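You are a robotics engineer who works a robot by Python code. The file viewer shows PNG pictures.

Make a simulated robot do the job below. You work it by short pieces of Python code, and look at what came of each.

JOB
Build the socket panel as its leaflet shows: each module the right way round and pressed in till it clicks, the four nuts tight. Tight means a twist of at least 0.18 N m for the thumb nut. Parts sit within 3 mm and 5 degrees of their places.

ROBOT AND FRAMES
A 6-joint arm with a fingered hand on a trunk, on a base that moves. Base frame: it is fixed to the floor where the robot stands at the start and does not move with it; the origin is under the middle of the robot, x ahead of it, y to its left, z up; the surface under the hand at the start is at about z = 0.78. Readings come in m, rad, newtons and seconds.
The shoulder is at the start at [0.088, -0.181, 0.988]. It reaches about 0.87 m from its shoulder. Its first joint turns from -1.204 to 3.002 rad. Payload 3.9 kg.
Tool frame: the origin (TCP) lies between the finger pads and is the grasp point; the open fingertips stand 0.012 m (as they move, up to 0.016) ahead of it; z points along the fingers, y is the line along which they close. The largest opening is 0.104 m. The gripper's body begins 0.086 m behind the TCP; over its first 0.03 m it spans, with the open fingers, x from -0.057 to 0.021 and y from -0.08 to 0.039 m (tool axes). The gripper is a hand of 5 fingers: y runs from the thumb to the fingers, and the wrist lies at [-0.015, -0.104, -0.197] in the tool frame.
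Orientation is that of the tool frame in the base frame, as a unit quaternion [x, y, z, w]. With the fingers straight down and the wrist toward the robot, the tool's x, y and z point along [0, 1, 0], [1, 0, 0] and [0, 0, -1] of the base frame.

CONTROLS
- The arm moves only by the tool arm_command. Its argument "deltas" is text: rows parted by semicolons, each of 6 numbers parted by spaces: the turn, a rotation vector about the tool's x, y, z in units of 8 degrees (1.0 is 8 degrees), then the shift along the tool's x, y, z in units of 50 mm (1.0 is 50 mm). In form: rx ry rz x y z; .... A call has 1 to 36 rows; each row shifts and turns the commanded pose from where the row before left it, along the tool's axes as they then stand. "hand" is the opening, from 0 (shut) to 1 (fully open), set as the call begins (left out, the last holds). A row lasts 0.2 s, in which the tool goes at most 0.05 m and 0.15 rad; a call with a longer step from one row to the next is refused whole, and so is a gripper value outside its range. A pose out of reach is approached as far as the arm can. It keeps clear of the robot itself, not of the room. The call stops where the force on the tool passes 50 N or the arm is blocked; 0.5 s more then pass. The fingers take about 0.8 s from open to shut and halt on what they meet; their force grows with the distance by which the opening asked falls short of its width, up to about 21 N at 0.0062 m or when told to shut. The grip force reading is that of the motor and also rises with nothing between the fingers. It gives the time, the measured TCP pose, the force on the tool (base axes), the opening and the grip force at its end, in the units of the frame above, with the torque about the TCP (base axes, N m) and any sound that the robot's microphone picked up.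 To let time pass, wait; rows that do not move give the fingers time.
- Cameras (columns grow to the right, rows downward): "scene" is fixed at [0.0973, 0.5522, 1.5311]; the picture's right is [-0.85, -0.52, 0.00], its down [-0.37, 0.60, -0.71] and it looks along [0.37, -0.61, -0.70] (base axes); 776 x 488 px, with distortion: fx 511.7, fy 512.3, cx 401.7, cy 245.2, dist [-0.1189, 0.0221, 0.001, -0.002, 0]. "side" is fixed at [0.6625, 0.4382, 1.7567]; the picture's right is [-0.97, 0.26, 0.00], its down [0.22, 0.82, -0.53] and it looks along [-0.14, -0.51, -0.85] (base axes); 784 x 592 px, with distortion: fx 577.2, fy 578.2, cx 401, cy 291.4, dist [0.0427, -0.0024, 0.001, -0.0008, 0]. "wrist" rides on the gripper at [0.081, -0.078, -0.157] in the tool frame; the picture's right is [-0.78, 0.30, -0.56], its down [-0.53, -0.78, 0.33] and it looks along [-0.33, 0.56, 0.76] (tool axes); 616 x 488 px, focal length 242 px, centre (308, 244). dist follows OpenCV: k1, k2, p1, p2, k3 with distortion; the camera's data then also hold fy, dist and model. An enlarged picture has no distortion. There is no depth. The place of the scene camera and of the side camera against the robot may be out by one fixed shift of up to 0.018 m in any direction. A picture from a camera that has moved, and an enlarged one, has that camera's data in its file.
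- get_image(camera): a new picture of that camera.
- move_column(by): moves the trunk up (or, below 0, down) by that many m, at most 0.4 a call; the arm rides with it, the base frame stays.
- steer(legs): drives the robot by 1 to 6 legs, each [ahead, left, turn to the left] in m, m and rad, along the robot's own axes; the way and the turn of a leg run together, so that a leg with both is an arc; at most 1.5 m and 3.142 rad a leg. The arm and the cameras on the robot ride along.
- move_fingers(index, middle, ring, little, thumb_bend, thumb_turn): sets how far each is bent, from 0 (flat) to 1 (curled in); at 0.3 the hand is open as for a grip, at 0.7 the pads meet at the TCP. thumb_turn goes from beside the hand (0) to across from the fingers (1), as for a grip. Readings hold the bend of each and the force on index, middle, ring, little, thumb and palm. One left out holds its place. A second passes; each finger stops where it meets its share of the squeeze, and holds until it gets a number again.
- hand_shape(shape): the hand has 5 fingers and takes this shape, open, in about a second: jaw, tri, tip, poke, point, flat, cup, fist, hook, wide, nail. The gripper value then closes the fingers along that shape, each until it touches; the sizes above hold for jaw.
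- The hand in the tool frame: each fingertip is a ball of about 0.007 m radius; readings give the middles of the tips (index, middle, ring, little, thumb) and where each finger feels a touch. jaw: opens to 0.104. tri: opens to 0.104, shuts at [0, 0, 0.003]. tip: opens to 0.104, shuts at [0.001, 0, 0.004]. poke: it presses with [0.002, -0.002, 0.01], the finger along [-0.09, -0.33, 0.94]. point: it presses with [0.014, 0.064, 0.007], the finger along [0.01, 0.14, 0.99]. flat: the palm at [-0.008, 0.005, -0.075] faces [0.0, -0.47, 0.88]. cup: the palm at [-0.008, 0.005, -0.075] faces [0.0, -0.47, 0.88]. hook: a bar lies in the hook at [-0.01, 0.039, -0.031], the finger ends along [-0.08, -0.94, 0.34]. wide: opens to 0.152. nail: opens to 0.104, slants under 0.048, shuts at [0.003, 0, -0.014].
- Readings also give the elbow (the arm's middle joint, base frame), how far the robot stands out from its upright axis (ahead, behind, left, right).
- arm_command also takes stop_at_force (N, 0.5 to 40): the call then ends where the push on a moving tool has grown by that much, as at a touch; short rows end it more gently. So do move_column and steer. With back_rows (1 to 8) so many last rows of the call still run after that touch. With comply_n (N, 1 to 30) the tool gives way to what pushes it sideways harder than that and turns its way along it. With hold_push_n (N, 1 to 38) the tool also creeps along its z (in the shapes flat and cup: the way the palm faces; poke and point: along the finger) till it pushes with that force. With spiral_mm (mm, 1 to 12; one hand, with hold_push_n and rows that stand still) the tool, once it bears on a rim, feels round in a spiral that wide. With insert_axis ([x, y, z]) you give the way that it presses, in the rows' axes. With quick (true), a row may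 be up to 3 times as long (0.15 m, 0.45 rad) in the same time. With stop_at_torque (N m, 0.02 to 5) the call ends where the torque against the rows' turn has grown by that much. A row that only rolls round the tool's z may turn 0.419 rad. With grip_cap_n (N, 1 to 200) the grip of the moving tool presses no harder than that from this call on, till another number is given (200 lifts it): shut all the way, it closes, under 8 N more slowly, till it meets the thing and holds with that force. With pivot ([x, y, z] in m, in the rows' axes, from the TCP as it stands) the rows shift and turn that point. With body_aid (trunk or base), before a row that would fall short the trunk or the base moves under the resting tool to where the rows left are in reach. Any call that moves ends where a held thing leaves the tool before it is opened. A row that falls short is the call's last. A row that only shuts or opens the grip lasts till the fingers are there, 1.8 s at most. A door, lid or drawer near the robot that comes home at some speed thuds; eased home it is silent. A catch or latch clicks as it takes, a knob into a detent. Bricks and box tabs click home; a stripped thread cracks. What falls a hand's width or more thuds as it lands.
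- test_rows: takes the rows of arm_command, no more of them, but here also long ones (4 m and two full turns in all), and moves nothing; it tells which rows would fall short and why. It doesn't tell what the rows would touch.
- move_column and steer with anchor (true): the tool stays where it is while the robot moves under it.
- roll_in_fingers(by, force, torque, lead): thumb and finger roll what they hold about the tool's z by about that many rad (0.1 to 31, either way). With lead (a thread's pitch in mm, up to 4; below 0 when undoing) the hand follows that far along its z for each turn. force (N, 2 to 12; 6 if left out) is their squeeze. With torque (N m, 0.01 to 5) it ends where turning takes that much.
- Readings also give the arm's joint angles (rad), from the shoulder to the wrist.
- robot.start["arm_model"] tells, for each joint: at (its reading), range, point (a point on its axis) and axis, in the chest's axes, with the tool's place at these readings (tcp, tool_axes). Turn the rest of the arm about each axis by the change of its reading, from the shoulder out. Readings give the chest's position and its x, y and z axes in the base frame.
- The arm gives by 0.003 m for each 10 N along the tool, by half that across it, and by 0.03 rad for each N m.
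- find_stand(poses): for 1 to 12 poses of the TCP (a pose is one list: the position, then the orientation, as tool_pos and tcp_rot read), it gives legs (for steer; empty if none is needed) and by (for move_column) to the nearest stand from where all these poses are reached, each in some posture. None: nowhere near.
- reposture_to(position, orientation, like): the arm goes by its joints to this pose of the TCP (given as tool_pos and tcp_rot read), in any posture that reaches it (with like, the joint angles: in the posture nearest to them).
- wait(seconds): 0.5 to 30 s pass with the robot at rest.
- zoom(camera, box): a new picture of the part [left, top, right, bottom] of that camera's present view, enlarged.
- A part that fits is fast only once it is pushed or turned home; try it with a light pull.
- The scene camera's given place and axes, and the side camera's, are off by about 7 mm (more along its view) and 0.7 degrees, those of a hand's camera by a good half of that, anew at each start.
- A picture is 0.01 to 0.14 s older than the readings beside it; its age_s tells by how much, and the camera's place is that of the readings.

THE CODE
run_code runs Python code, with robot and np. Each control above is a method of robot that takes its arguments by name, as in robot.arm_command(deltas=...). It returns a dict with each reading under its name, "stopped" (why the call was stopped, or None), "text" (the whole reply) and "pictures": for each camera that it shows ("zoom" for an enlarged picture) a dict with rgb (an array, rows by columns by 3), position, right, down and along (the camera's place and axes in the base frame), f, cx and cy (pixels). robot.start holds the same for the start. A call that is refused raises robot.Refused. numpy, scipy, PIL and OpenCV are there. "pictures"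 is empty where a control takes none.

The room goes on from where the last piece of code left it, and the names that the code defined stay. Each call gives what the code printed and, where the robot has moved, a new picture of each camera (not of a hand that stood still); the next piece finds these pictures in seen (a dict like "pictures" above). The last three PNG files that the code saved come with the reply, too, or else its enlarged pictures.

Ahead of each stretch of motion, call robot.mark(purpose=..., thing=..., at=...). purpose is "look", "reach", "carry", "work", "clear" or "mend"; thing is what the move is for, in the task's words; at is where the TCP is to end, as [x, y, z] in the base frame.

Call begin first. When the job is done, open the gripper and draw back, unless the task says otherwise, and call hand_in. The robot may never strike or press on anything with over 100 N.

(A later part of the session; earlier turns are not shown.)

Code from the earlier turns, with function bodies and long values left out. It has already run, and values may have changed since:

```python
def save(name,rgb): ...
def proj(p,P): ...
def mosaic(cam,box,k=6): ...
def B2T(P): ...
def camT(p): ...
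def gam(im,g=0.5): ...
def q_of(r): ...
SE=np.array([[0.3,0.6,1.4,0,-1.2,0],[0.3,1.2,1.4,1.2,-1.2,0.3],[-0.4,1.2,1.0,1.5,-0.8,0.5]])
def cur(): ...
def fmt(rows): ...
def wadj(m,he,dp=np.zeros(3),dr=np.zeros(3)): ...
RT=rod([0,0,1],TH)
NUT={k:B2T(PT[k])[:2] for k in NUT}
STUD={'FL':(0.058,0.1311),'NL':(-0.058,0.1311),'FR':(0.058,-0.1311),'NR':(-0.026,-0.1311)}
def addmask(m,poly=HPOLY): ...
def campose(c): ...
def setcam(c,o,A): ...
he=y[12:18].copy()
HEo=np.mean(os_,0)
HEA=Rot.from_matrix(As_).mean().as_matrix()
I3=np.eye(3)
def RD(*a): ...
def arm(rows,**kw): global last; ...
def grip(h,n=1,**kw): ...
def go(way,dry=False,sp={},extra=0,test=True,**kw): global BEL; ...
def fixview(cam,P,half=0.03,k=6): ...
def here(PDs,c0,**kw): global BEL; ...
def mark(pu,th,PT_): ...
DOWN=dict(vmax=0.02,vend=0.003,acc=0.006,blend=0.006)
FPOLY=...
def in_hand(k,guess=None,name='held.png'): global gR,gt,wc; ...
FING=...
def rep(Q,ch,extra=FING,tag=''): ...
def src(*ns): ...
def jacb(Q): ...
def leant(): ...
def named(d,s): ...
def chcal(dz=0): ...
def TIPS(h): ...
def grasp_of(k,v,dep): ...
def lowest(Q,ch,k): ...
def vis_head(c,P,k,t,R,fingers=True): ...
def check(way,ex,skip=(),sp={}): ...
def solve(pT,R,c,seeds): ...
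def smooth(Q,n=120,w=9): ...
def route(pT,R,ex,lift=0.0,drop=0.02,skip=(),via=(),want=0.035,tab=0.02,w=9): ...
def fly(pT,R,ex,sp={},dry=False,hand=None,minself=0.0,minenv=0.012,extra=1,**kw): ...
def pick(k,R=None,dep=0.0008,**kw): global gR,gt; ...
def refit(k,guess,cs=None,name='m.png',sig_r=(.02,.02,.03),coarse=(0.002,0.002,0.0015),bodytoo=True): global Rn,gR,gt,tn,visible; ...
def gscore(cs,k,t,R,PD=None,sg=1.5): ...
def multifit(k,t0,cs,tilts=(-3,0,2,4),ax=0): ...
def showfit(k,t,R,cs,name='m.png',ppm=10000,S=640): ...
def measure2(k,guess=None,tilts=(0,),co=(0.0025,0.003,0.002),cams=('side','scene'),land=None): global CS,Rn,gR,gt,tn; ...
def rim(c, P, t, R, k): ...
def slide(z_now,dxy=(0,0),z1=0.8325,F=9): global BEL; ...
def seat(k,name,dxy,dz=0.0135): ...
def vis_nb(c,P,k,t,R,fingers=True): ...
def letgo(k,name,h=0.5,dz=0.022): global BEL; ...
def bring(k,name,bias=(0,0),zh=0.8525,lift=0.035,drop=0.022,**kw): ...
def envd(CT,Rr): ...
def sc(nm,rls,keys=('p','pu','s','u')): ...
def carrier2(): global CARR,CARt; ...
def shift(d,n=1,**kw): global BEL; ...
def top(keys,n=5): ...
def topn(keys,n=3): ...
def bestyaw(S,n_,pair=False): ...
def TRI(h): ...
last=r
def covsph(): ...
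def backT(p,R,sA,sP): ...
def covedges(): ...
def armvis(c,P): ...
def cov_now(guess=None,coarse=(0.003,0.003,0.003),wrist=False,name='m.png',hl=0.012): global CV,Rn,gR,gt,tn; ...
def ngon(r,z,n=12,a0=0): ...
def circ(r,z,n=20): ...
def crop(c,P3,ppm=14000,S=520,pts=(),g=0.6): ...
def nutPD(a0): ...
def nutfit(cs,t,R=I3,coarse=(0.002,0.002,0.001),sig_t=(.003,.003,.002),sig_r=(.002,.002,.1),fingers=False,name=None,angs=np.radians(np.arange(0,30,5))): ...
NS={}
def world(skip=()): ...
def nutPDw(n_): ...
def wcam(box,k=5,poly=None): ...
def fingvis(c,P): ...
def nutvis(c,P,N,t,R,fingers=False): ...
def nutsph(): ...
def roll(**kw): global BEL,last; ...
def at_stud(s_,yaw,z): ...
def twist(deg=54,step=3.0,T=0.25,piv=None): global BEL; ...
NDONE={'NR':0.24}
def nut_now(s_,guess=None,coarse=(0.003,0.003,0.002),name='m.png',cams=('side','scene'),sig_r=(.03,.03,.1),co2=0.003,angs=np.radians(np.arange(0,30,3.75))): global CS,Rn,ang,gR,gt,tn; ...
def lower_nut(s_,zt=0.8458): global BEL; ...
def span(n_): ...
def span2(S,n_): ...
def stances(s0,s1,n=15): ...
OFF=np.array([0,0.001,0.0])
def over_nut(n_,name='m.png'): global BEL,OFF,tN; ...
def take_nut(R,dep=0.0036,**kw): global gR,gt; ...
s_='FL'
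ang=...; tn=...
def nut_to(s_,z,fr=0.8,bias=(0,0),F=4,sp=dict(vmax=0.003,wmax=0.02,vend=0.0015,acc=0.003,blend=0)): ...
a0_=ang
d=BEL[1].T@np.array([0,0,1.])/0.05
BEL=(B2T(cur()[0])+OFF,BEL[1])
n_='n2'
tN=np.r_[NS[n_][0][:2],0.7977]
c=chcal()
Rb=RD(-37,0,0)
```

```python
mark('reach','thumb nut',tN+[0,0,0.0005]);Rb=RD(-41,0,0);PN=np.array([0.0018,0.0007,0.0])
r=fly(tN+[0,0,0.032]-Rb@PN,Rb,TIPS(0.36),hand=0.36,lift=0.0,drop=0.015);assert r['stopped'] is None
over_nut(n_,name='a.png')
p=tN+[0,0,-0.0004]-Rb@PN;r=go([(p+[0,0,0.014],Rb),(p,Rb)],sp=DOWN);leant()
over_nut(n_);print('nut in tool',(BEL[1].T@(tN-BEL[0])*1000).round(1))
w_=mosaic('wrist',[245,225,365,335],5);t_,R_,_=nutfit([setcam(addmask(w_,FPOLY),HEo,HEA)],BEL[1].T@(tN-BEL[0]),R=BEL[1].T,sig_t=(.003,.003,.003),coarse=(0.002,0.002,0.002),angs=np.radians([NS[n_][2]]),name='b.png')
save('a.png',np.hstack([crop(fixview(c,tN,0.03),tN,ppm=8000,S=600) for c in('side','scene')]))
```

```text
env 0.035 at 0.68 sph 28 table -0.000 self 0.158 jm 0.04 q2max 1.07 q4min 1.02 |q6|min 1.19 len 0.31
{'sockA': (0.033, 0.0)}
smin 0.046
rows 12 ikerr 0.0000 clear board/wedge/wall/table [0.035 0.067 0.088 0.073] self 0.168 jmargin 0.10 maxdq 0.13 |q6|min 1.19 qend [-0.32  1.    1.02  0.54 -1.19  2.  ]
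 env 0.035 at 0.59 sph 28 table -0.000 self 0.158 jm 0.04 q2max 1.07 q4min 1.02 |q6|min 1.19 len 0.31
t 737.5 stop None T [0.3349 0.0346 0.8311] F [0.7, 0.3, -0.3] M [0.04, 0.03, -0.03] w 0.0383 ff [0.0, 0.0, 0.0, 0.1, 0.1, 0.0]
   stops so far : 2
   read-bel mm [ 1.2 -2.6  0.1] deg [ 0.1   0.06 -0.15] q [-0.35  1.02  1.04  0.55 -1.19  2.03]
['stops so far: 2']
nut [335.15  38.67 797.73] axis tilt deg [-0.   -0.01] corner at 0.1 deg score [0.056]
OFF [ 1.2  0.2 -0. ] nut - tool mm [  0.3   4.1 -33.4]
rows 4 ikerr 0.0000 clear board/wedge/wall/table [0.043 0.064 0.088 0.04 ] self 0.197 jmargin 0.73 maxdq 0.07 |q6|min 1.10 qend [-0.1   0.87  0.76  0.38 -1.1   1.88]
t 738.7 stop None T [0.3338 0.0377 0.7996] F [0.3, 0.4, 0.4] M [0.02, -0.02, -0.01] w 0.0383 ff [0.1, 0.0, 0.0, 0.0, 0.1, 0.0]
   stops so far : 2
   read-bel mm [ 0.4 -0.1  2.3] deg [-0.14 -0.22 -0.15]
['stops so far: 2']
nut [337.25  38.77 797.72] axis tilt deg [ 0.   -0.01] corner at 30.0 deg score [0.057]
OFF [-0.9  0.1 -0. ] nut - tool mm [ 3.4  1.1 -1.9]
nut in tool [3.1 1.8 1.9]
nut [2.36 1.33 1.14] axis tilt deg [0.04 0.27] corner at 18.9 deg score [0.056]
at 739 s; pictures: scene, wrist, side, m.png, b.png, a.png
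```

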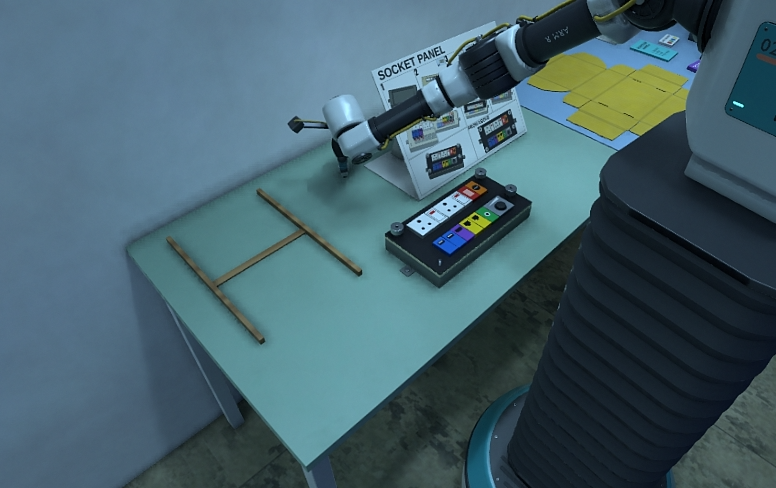

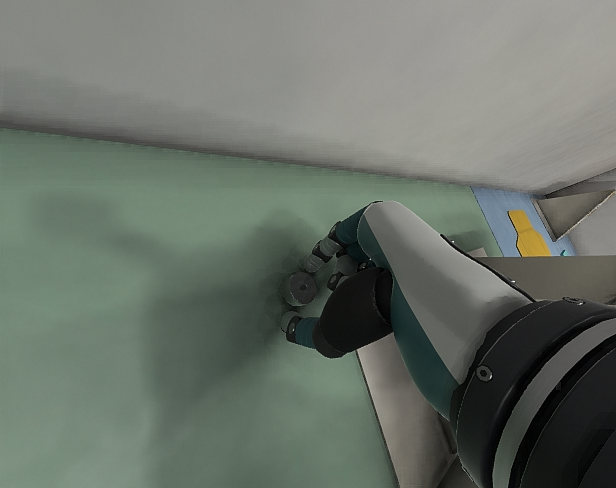

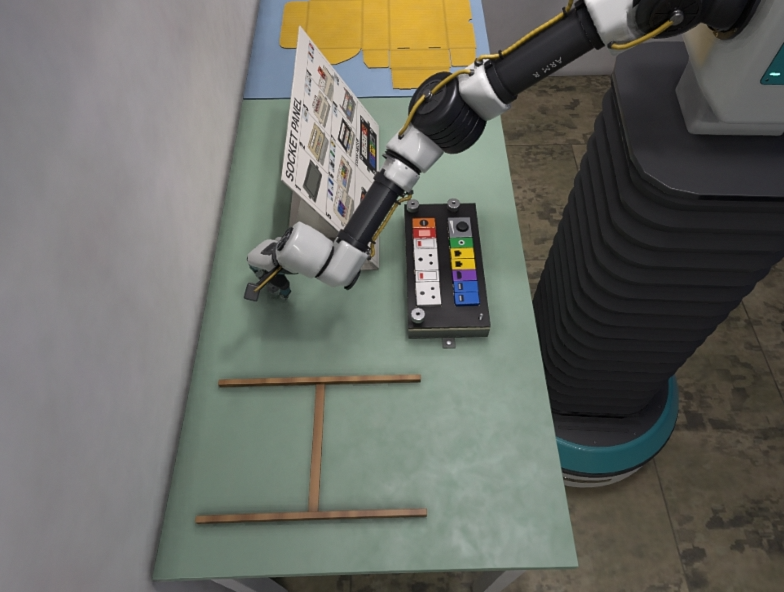

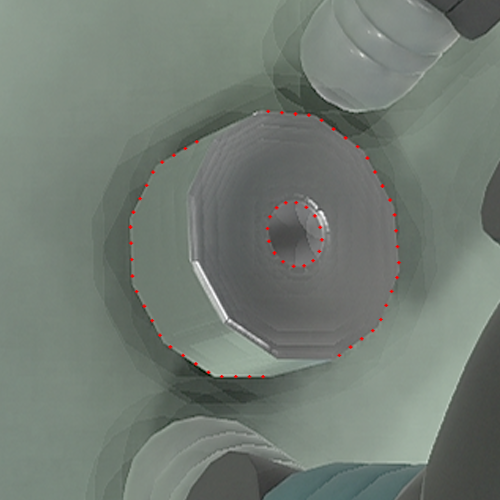

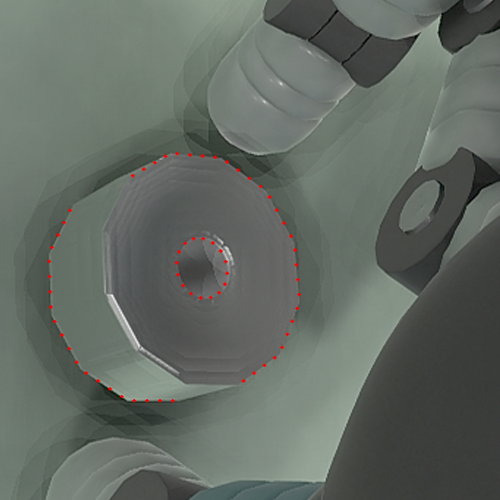

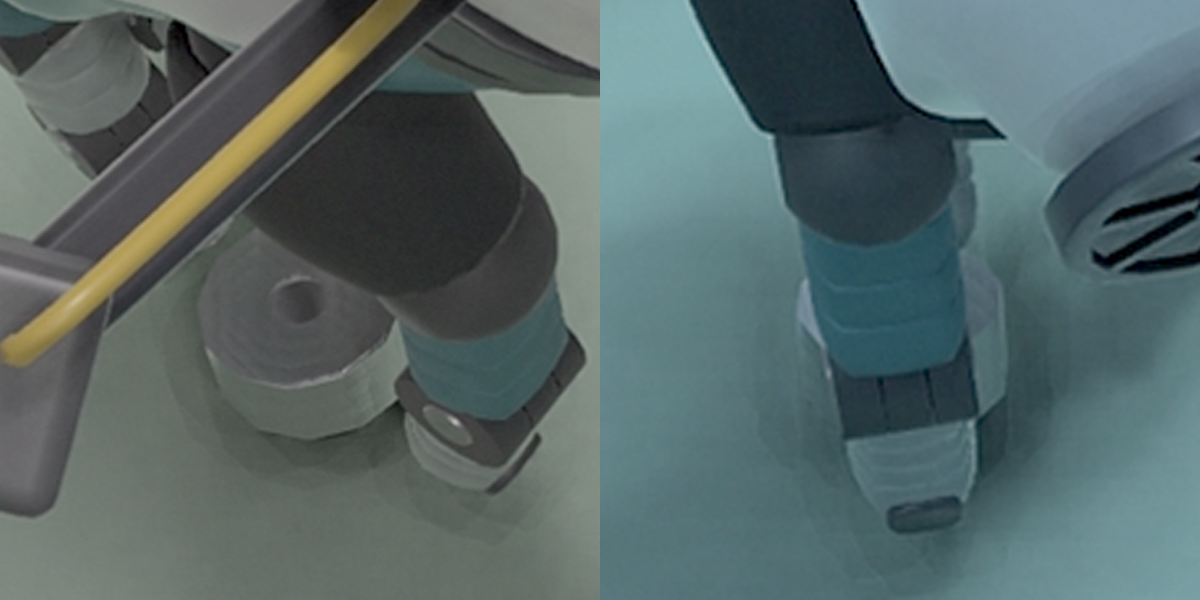

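```python
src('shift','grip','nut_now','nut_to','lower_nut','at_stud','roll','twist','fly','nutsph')
print(here())
```

```text
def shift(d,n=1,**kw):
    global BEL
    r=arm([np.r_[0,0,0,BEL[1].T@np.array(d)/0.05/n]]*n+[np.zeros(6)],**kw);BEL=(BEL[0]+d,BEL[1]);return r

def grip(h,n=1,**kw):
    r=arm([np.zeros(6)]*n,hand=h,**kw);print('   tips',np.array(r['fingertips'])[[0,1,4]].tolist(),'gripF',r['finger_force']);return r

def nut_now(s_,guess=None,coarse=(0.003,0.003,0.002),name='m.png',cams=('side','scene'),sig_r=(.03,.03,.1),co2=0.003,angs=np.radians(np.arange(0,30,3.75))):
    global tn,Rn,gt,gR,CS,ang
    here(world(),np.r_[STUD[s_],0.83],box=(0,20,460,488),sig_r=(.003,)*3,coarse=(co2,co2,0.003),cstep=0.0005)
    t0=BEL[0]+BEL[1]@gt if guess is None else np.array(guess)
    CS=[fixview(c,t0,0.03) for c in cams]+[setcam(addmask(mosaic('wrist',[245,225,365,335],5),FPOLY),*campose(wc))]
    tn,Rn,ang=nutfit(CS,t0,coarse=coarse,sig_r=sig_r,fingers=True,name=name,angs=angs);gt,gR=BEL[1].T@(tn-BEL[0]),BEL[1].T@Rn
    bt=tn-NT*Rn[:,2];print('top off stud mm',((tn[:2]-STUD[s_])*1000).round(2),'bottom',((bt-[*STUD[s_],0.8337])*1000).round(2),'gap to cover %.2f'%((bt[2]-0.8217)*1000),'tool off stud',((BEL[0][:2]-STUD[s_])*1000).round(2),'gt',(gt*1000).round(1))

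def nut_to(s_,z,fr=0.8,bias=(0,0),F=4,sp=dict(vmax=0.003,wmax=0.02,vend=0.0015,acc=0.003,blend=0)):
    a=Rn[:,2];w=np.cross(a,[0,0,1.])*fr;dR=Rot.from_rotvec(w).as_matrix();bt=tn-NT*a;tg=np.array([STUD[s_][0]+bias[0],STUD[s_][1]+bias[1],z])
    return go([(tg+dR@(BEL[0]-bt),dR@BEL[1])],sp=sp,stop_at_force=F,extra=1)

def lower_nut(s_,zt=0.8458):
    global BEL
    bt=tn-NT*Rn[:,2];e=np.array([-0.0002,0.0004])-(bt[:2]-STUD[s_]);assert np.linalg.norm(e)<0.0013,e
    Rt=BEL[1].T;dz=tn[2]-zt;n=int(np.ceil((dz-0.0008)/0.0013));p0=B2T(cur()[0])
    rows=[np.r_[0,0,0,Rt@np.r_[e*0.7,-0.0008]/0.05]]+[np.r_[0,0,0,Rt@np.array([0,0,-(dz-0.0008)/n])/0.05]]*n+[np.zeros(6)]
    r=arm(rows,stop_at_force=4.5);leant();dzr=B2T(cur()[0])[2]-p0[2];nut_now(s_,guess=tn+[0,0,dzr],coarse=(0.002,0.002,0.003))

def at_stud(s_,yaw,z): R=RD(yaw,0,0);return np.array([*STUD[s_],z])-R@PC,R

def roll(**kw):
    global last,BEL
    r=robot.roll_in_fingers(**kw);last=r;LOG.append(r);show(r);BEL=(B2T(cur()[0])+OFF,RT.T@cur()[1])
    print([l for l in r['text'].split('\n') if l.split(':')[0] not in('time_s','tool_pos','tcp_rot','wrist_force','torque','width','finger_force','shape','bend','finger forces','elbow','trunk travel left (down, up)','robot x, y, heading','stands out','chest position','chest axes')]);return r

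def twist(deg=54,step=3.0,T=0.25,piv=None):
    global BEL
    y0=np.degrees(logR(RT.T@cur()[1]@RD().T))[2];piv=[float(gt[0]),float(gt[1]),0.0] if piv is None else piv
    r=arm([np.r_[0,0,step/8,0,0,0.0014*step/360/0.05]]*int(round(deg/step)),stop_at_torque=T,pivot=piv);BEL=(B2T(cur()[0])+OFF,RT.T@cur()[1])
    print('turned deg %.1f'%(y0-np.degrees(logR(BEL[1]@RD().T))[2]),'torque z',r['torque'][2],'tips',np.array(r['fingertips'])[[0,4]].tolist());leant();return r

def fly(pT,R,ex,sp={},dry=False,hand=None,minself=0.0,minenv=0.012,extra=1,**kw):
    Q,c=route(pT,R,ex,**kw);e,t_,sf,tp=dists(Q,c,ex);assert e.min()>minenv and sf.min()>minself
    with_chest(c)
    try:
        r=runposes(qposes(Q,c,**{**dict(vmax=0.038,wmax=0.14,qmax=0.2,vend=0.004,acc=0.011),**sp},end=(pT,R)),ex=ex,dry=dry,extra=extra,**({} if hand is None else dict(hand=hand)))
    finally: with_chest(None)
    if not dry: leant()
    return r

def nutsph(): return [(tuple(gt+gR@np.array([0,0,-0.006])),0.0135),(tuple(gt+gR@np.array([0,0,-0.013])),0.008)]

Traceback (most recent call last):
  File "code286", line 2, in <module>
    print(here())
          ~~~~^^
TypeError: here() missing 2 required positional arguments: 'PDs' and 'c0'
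at 739 s; pictures: none, as the robot has not moved
```

```python
print(tN,BEL[0])
shift(np.array([0.0007,0.0003,-0.0018]))
r=grip(0.0,n=2)
gt=np.array([0.002,0.001,-0.0005]); gR=BEL[1].T
print(r['text'])
s_='NL';Rs=RD(35,0,0)
fly(np.array([*STUD[s_],0.860])-Rs@gt,Rs,TIPS(0.25)+nutsph(),lift=0.05,drop=0.016,dry=True)
```

```text
[0.3364 0.0389 0.7977] [0.333  0.0378 0.7996]
t 739.2 stop None T [0.3328 0.0381 0.7989] F [0.3, 0.4, 0.8] M [0.01, -0.02, -0.02] w 0.0383 ff [0.0, 0.0, 0.0, 0.1, 0.0, 0.0]
   stops so far : 2
t 741.0 stop None T [0.3325 0.0383 0.7987] F [0.0, 0.4, 0.8] M [0.0, 0.0, -0.01] w 0.0174 ff [8.5, 0.0, 0.0, 0.0, 8.4, 0.0]
   mean force : [-0.04, -0.31, -0.01]
   touch : [[0.0024, 0.0112, 0.0043], None, None, None, [0.0019, -0.0138, 0.0033]]
   stops so far : 2
   tips [[0.0003, 0.0141, 0.0039], [-0.0094, -0.0045, -0.054], [-0.0001, -0.0185, 0.0031]] gripF 9.8
time_s: 741.0
tool_pos: [0.7521, -0.2285, 0.7987]
tcp_rot: [0.953, 0.302, 0.002, 0.003]
wrist_force: [0.0, 0.4, 0.8]
mean force: [-0.04, -0.31, -0.01]
torque: [0.0, 0.0, -0.01]
width: 0.0174
finger_force: 9.8
shape: tip
bend: [0.63, 0.98, 1.0, 1.0, 0.62, 1.0]
finger forces: [8.5, 0.0, 0.0, 0.0, 8.4, 0.0]
fingertips: [[0.0003, 0.0141, 0.0039], [-0.0094, -0.0045, -0.054], [-0.0257, -0.0075, -0.0621], [-0.0365, -0.0084, -0.0672], [-0.0001, -0.0185, 0.0031]]
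touch: [[0.0024, 0.0112, 0.0043], -, -, -, [0.0019, -0.0138, 0.0033]]
joint angles: [-0.147, 0.885, 0.0, 0.827, 0.389, -1.126, 1.925]
elbow: [0.41, -0.2399, 1.134]
joints allow a turn about the tool's z of: [0.175, -1.222]
trunk travel left (down, up): [-0.449, 0.009]
robot x, y, heading: [-0.011, -0.1178, 1.26]
stands out: [0.284, 0.312, 0.293, 0.803]
chest position: [-0.0142, -0.1482, 1.3443]
chest axes: [[0.3033, 0.9529, 0.0002], [-0.9529, 0.3033, 0.0046], [0.0043, -0.0016, 1.0]]
stops so far: 2
 env 0.036 at 0.22 sph 25 table -0.037 self 0.071 jm 0.25 q2max 1.08 q4min 0.83 |q6|min 1.13 len 0.46
{'sockA': (0.027, 0.72), 'blue1': (0.024, 1.0), 'blue2': (0.039, 0.82)}
smin 0.046
rows 18 ikerr 0.0000 clear board/wedge/wall/table [0.036 0.065 0.089 0.053] self 0.071 jmargin 0.25 maxdq 0.14 |q6|min 1.14 qend [-0.8   0.35  2.21 -0.39 -1.14  1.3 ]
 env 0.036 at 0.25 sph 25 table -0.037 self 0.071 jm 0.25 q2max 1.08 q4min 0.83 |q6|min 1.13 len 0.46
19 every row is in reach
at 741 s; pictures: scene, wrist, side
```

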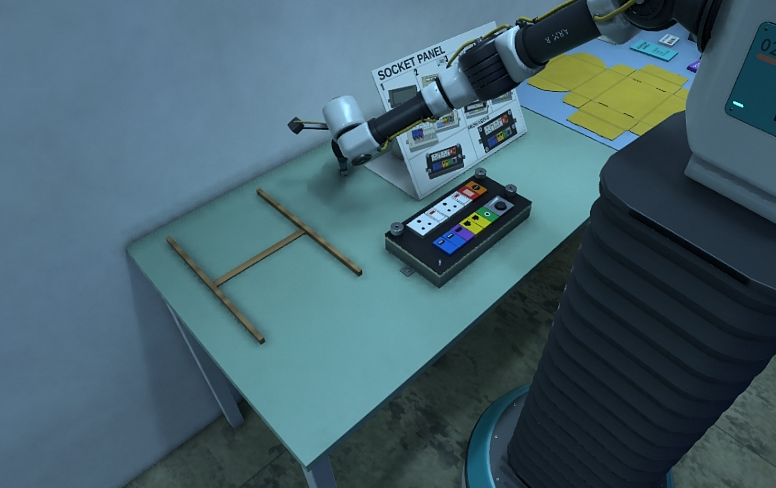

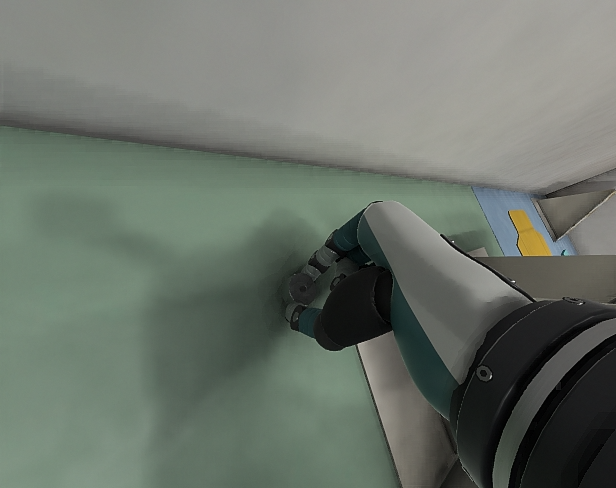

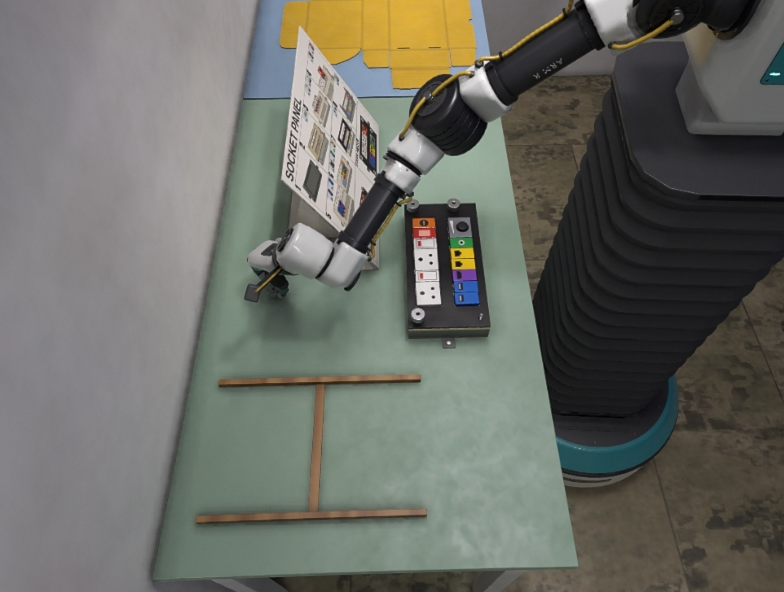

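```python
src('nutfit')
t0=BEL[0]+BEL[1]@np.array([0.002,-0.001,0.0005])
CS=[setcam(addmask(mosaic('wrist',[245,225,365,335],5),FPOLY),*campose(wc))]
save(CS[0]['rgb'],'w.png') if False else None
import PIL.Image as I
I.fromarray(CS[0]['rgb']).save('w.png')
```

```text
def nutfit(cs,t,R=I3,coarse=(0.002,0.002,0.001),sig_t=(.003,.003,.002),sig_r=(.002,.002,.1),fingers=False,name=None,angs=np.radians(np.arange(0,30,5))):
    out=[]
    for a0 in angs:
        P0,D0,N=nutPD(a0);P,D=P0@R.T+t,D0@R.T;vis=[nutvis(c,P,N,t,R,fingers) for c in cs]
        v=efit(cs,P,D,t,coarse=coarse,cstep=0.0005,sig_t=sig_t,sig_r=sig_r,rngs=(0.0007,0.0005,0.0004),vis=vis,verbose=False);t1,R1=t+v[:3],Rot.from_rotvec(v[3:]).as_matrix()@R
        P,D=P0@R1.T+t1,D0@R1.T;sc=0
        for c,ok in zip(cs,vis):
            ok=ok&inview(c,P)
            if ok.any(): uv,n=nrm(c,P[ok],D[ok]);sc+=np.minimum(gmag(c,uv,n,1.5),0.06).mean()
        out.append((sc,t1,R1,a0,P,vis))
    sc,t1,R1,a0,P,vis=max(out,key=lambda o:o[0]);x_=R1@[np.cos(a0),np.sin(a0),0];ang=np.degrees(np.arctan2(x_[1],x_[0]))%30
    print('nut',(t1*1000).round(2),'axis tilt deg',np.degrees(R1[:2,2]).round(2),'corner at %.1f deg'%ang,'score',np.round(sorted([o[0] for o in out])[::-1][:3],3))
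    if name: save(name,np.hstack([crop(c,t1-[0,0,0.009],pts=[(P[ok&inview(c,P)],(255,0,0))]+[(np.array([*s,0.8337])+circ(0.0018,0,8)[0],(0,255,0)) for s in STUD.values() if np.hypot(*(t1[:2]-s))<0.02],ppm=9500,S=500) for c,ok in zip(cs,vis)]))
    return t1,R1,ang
at 741 s; pictures: w.png
```

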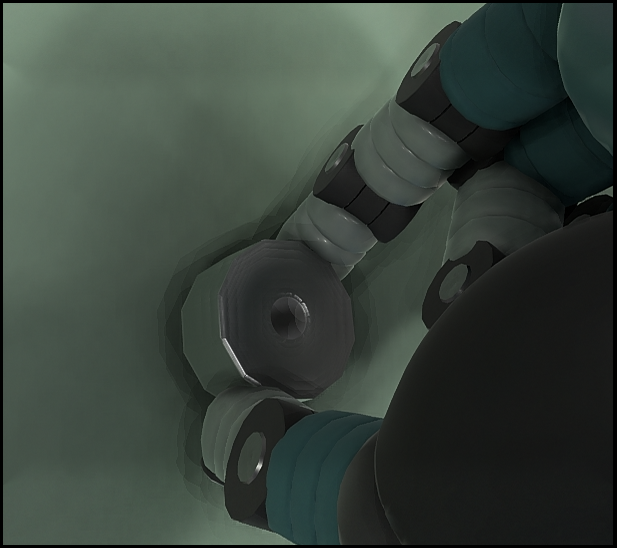

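```python
t_,R_,a_=nutfit(CS,t0,coarse=(0.003,0.003,0.001),sig_t=(.003,.003,.001),sig_r=(.03,.03,.1),fingers=True,name='m.png')
print((BEL[1].T@(t_-BEL[0])*1000).round(1), BEL[0], B2T(cur()[0])+OFF)
```

```text
Traceback (most recent call last):
  File "code241", line 14, in nutfit
    v=efit(cs,P,D,t,coarse=coarse,cstep=0.0005,sig_t=sig_t,sig_r=sig_r,rngs=(0.0007,0.0005,0.0004),vis=vis,verbose=False);t1,R1=t+v[:3],Rot.from_rotvec(v[3:]).as_matrix()@R
  File "code34", line 70, in efit
    v=least_squares(lambda v:np.r_[f(v),v[:3]/np.array(sig_t),v[3:]/np.array(sig_r)],v,loss='cauchy',x_scale=1e-3).x if False else irls(f,v,np.r_[sig_t,sig_r])
                                                                                                                                   ~~~~^^^^^^^^^^^^^^^^^^^^^^^^
  File "code34", line 76, in irls
    r_=f(v);J=np.stack([(f(v+np.eye(6)[k]*1e-5)-r_)/1e-5 for k in range(6)],1);w=1/(1+(r_/(1.5 if it>2 else 4))**2)*0.25
  File "code34", line 69, in f
    Pm,_=move6(P,D,v,c0);return np.concatenate([((proj(c,Pm[i])-t)*n).sum(1)/pp/0.00012 for c,i,t,n,pp in data])
                                ~~~~~~~~~~~~~~^^^^^^^^^^^^^^^^^^^^^^^^^^^^^^^^^^^^^^^^^^^^^^^^^^^^^^^^^^^^^^^^^^
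ValueError: need at least one array to concatenate
at 741 s; pictures: none, as the robot has not moved
```

```python
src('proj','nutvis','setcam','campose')
c=CS[0];print({k:(v if k!='rgb' and np.size(v)<10 else None) for k,v in c.items()})
print(proj(c,np.array([t0,tN])))
```

```text
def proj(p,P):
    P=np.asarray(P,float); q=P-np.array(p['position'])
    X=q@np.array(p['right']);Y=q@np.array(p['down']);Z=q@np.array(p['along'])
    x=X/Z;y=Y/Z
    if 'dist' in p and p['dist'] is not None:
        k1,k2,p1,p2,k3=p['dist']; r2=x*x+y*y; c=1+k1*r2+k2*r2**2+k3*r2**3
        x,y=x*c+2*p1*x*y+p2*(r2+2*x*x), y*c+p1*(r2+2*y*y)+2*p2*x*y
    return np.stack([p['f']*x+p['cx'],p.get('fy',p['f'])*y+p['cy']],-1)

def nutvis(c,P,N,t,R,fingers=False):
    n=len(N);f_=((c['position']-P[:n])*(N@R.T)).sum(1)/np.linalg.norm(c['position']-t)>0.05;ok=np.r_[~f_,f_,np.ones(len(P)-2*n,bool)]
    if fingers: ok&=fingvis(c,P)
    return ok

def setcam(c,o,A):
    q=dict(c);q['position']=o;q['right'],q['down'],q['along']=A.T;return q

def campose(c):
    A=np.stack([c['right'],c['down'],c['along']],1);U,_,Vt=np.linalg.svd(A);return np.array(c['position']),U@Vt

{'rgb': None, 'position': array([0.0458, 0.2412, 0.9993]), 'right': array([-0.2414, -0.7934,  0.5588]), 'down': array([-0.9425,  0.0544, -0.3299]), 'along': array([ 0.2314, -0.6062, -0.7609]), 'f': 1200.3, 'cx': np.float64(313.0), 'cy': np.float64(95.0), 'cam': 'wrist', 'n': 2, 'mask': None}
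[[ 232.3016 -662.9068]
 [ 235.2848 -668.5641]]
at 741 s; pictures: none, as the robot has not moved
```

```python
w0=camT(wadj(robot.get_image(camera='wrist')['pictures']['wrist'],he))
tm=B2T(cur()[0]);Rm=RT.T@cur()[1]
t0=tm+Rm@np.array([0.002,-0.001,0.0005])
u=proj(w0,t0-[0,0,0.005]);cw=wcam([u[0]-60,u[1]-48,u[0]+60,u[1]+48])
t1,R1,a1=nutfit([cw],t0,sig_t=(.003,.003,.0003),sig_r=(.02,.02,.1),name='m.png',coarse=(0.004,0.004,0),fingers=True)
print('in tool',(Rm.T@(t1-tm)*1000).round(1))
```

```text
nut [335.85  42.58 798.07] axis tilt deg [ 0.38 -0.82] corner at 1.8 deg score [0.055 0.054 0.054]
in tool [ 5.4 -0.4  0.6]
at 741 s; pictures: m.png
```

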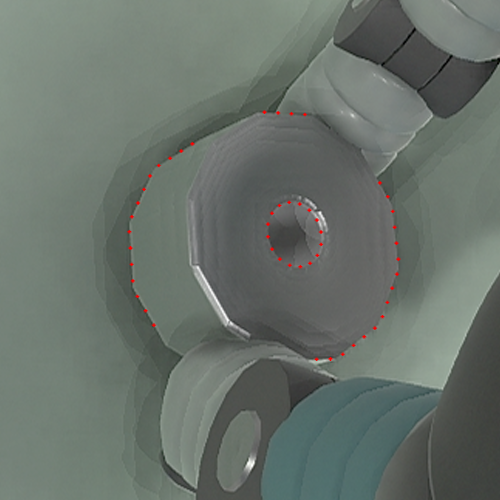

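```python
mark('mend','thumb nut',[0.335,0.042,0.7977])
d=np.array([0.0040,-0.0006,0.0009])
r=arm([np.zeros(6),np.r_[0,0,0,d/0.05*0.5],np.r_[0,0,0,d/0.05*0.5],np.zeros(6),np.zeros(6)],hand=0.30)
def nut_tool(g=(0.002,0.0,0.0),name='m.png',sz=.0003):
    w0=camT(wadj(robot.get_image(camera='wrist')['pictures']['wrist'],he))
    tm=B2T(cur()[0]);Rm=RT.T@cur()[1]
    t0=tm+Rm@np.array(g)
    u=proj(w0,t0-[0,0,0.005]);cw=wcam([u[0]-60,u[1]-48,u[0]+60,u[1]+48])
    t1,R1,a1=nutfit([cw],t0,sig_t=(.003,.003,sz),sig_r=(.02,.02,.1),name=name,coarse=(0.004,0.004,0),fingers=True)
    print('tool',tm,'in tool',(Rm.T@(t1-tm)*1000).round(1));return Rm.T@(t1-tm)
g=nut_tool((0.002,0,B2T(cur()[0])[2]-0.7981))
print(last['fingertips'])
```

```text
t 742.7 stop None T [0.3345 0.0421 0.7946] F [-0.7, 0.2, 0.7] M [-0.02, 0.0, 0.0] w 0.0306 ff [0.0, 0.1, 0.0, 0.1, 0.0, 0.0]
   mean force : [-0.11, -0.56, 0.01]
   stops so far : 2
nut [335.94  41.11 798.21] axis tilt deg [ 0.08 -0.4 ] corner at 3.1 deg score [0.057 0.056 0.056]
tool [0.3345 0.0421 0.7946] in tool [ 0.2  1.8 -3.6]
[[0.0, 0.0225, 0.0032], [-0.0074, -0.004, -0.0481], [-0.0237, -0.0069, -0.0551], [-0.0361, -0.0094, -0.0624], [0.0003, -0.0245, 0.0031]]
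at 743 s; pictures: scene, wrist, side, m.png
```

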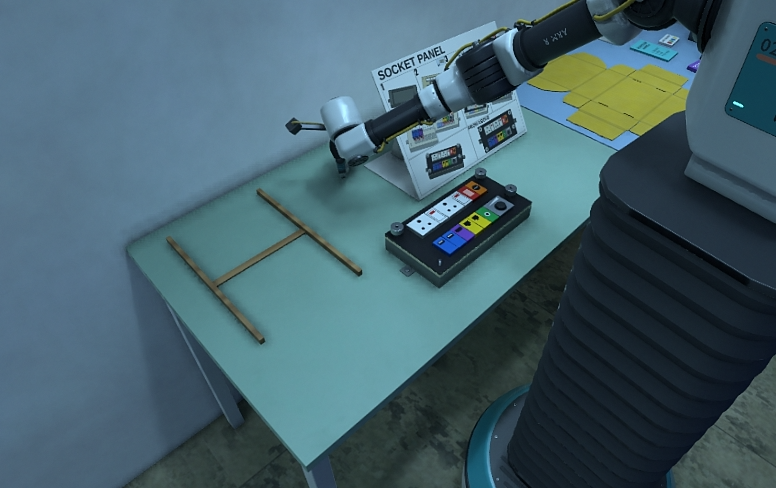

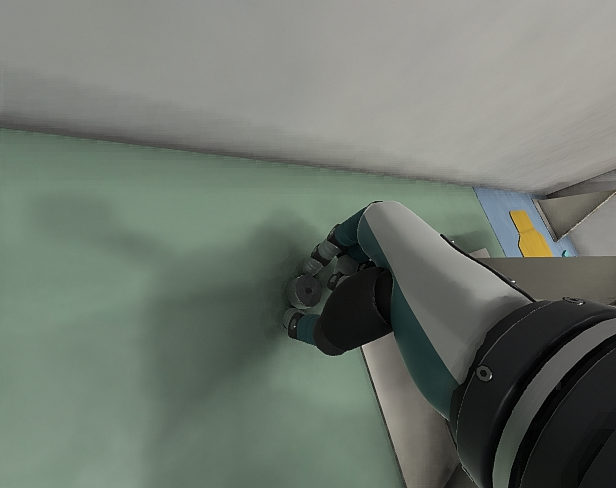

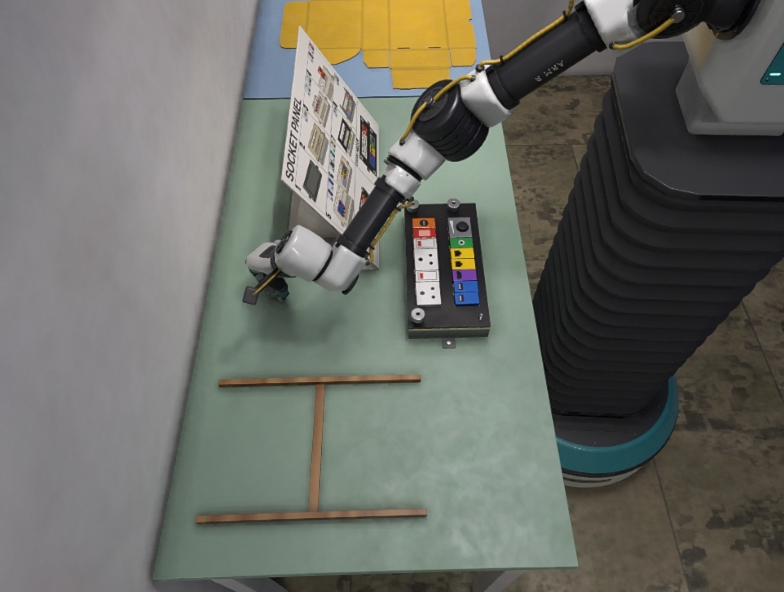

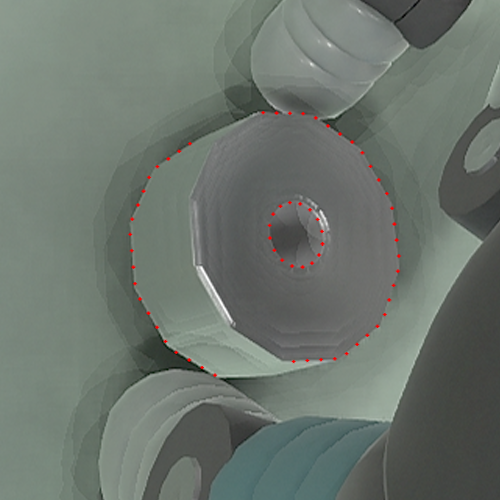

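```python
r=grip(0.0,n=2)
g=nut_tool((0.001,0,B2T(cur()[0])[2]-0.7981))
gt=g;BEL=(B2T(cur()[0])+OFF,RT.T@cur()[1]);gR=BEL[1].T
print(OFF)
s_='NL';Rs=RD(35,0,0)
fly(np.array([*STUD[s_],0.860])-Rs@gt,Rs,TIPS(0.25)+nutsph(),lift=0.05,drop=0.016,dry=True)
```

```text
t 744.5 stop stopped in row 2: the held thing left the tool; the commanded pose is now the measured one T [0.3345 0.0419 0.7946] F [-1.0, -0.1, 0.3] M [-0.01, 0.01, 0.01] w 0.0008 ff [0.0, 0.1, 0.0, 0.1, 0.0, 0.0]
   mean force : [-0.07, -0.1, 0.21]
   stops so far : 2
   stopped in row 2 : the held thing left the tool; the commanded pose is now the measured one
   tips [[0.0005, 0.0083, 0.0056], [-0.0095, -0.0046, -0.0485], [-0.0008, -0.0092, 0.0033]] gripF 0.0
nut [331.71  42.75 798.08] axis tilt deg [-0.09 -0.13] corner at 0.6 deg score [0.029 0.029 0.028]
tool [0.3345 0.0419 0.7946] in tool [-1.2 -2.6 -3.5]
[-0.0009  0.0001 -0.    ]
 env 0.041 at 0.14 sph 23 table -0.037 self 0.076 jm 0.26 q2max 1.06 q4min 0.78 |q6|min 1.11 len 0.46
{'sockA': (0.026, 0.68), 'blue1': (0.024, 1.0), 'blue2': (0.04, 0.82)}
smin 0.043
rows 19 ikerr 0.0000 clear board/wedge/wall/table [0.041 0.068 0.089 0.048] self 0.076 jmargin 0.26 maxdq 0.15 |q6|min 1.14 qend [-0.79  0.37  2.2  -0.37 -1.15  1.3 ]
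 env 0.041 at 0.16 sph 23 table -0.037 self 0.076 jm 0.26 q2max 1.06 q4min 0.78 |q6|min 1.11 len 0.46
20 every row is in reach
at 745 s; pictures: scene, wrist, side, m.png
```

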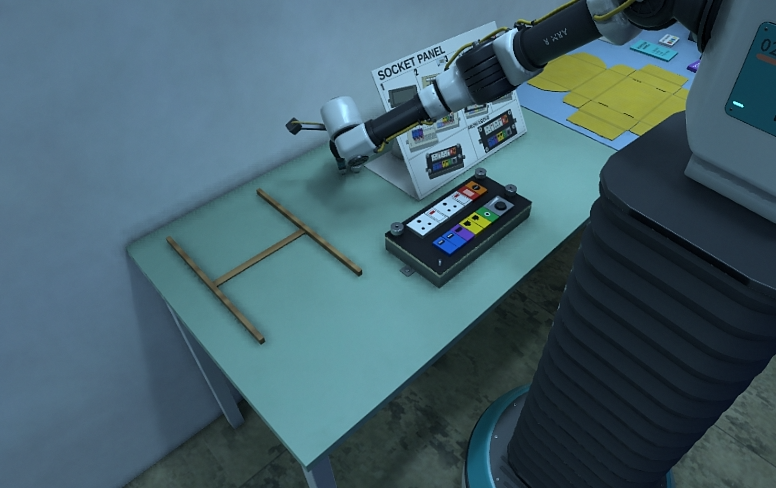

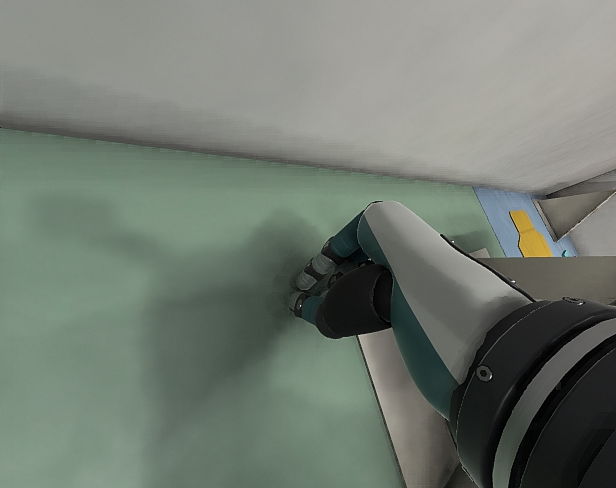

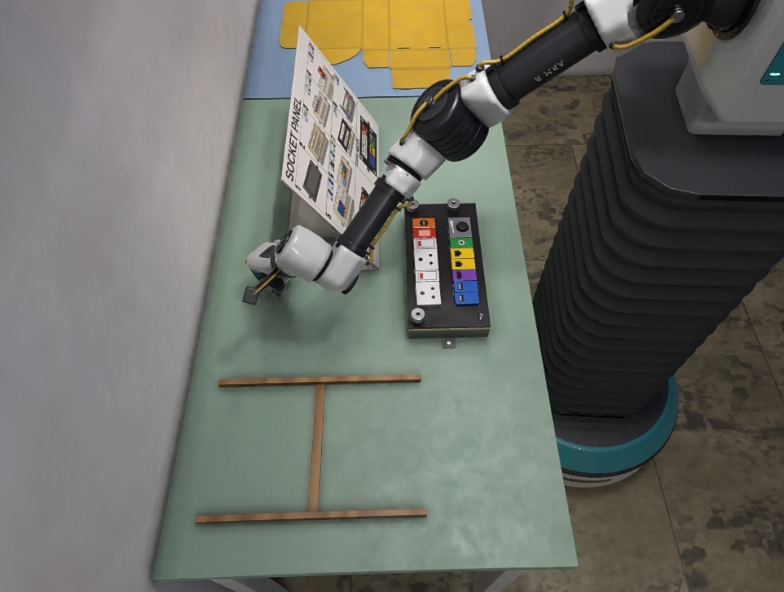

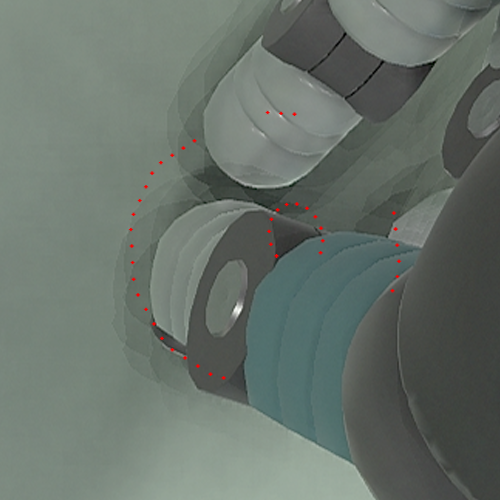

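```python
a=robot.zoom(camera='scene',box=[310,130,400,200])['pictures']['zoom']
b=robot.zoom(camera='side',box=[235,240,335,320])['pictures']['zoom']
c=robot.zoom(camera='wrist',box=[280,220,440,350])['pictures']['zoom']
for n,p in zip('abc',(a,b,c)): save(n+'.png',gam(p['rgb']))
print(last['text'])
```

```text
time_s: 744.5
tool_pos: [0.7549, -0.2254, 0.7946]
tcp_rot: [0.953, 0.302, 0.002, 0.003]
wrist_force: [-1.0, -0.1, 0.3]
mean force: [-0.07, -0.1, 0.21]
torque: [-0.01, 0.01, 0.01]
width: 0.0008
finger_force: 0.0
shape: tip
bend: [0.67, 0.93, 0.95, 0.96, 0.69, 1.0]
finger forces: [0.0, 0.1, 0.0, 0.1, 0.0, 0.0]
fingertips: [[0.0005, 0.0083, 0.0056], [-0.0095, -0.0046, -0.0485], [-0.0253, -0.0072, -0.0552], [-0.0361, -0.0094, -0.0624], [-0.0008, -0.0092, 0.0033]]
joint angles: [-0.101, 0.874, 0.0, 0.78, 0.367, -1.115, 1.901]
elbow: [0.409, -0.2307, 1.1327]
joints allow a turn about the tool's z of: [0.175, -1.222]
trunk travel left (down, up): [-0.449, 0.009]
robot x, y, heading: [-0.011, -0.1178, 1.26]
stands out: [0.284, 0.312, 0.293, 0.805]
chest position: [-0.0142, -0.1482, 1.3443]
chest axes: [[0.3033, 0.9529, 0.0001], [-0.9529, 0.3033, 0.0046], [0.0043, -0.0015, 1.0]]
stops so far: 2
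stopped in row 2: the held thing left the tool; the commanded pose is now the measured one
at 745 s; pictures: a.png, b.png, c.png
```

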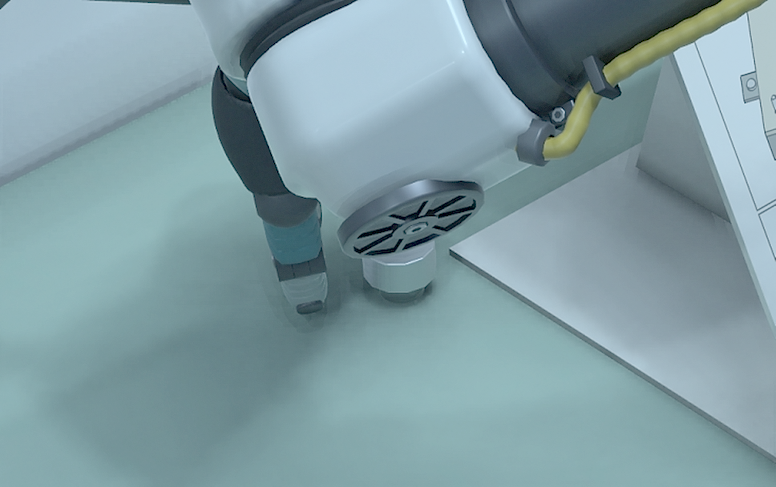

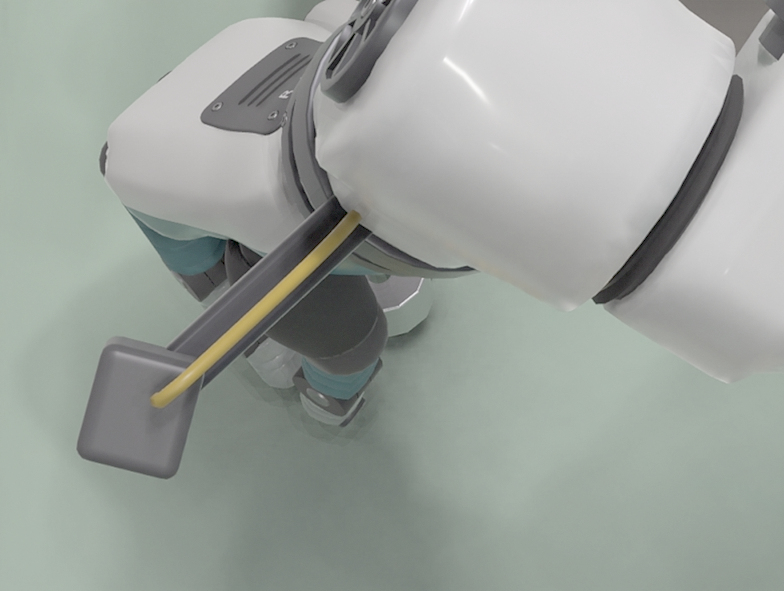

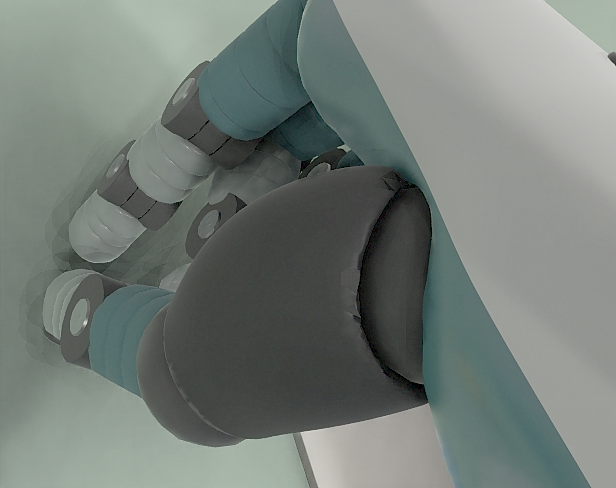

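```python
tm=B2T(cur()[0]);Rm=RT.T@cur()[1]
t0=tm+Rm@np.array([-0.025,0,-0.0035]);print(t0)
CS=[fixview(c,t0,0.04) for c in('side','scene')]
def nutov(t,CS,name='m.png',a0=0,ppm=12000,S=700):
    P0,D0,N=nutPD(a0);P=P0+t
    save(name,np.hstack([crop(c,t0-[0,0,0.009],pts=[(P[nutvis(c,P,N,t,I3)],(255,0,0))],ppm=ppm,S=S) for c in CS]))
nutov(np.r_[t0[:2],0.7977],CS)
```

```text
[0.3181 0.0231 0.798 ]
at 745 s; pictures: m.png
```

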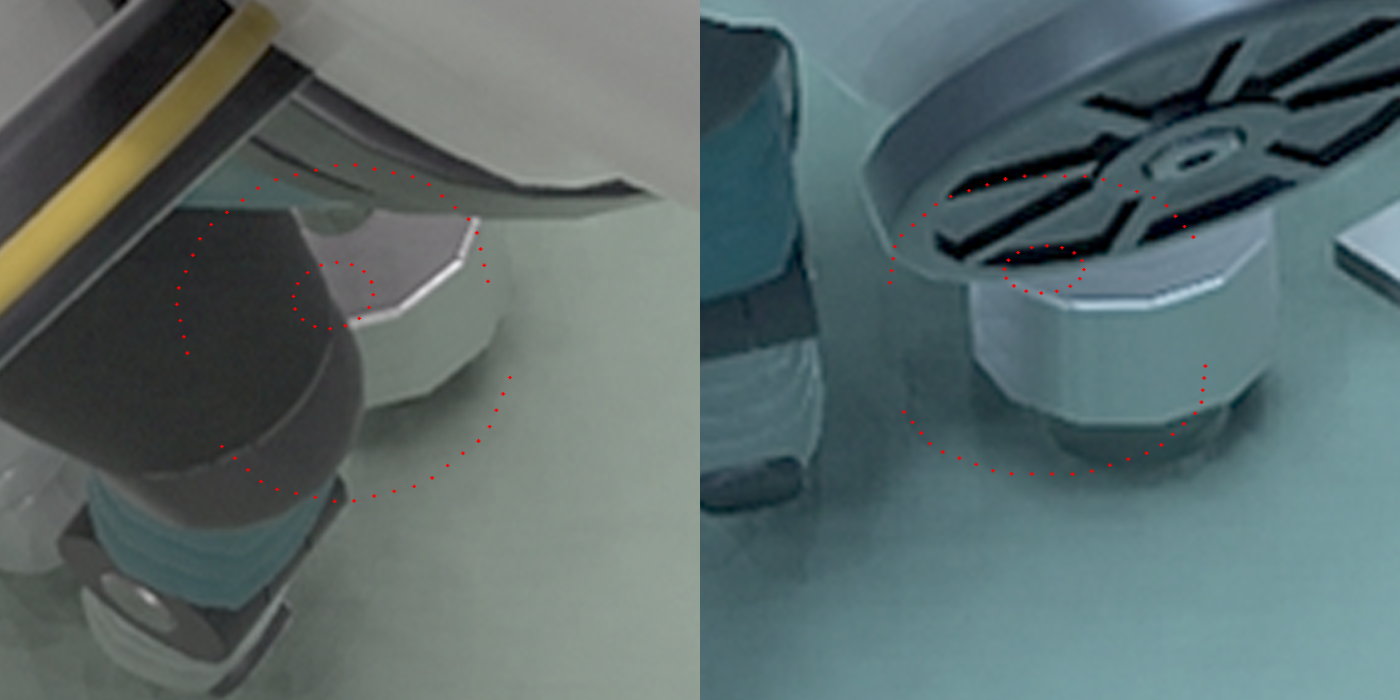

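```python
from scipy.optimize import least_squares
def cropuv(c,P,ppm=12000,S=700):
    P3=t0-[0,0,0.009];s_=ppm/(c['f']/((P3-c['position'])@c['along']));return (proj(c,P)-proj(c,P3))*s_+S/2
base=np.r_[t0[:2],0.7977]
tg=[cropuv(CS[0],base)+[-6,-97],cropuv(CS[1],base)+[74,-50]]
v=least_squares(lambda v:np.r_[cropuv(CS[0],base+[*v,0])-tg[0],cropuv(CS[1],base+[*v,0])-tg[1]],[0,0],x_scale=1e-3)
print(v.x,v.fun);t2=base+[*v.x,0];print(t2)
nutov(t2,CS)
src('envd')
print(SE, FING)
```

```text
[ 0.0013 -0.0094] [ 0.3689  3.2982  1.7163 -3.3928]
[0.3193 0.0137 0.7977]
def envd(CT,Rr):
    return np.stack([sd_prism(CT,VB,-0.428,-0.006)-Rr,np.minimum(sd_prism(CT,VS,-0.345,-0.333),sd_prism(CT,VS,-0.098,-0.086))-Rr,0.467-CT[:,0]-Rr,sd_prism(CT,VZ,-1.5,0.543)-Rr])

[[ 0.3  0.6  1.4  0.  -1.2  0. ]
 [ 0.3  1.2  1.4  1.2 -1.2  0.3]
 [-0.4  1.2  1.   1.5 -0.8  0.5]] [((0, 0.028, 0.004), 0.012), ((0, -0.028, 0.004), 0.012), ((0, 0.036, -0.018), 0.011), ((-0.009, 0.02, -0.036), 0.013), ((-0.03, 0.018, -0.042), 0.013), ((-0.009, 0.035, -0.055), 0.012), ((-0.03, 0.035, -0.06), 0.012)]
at 745 s; pictures: m.png
```

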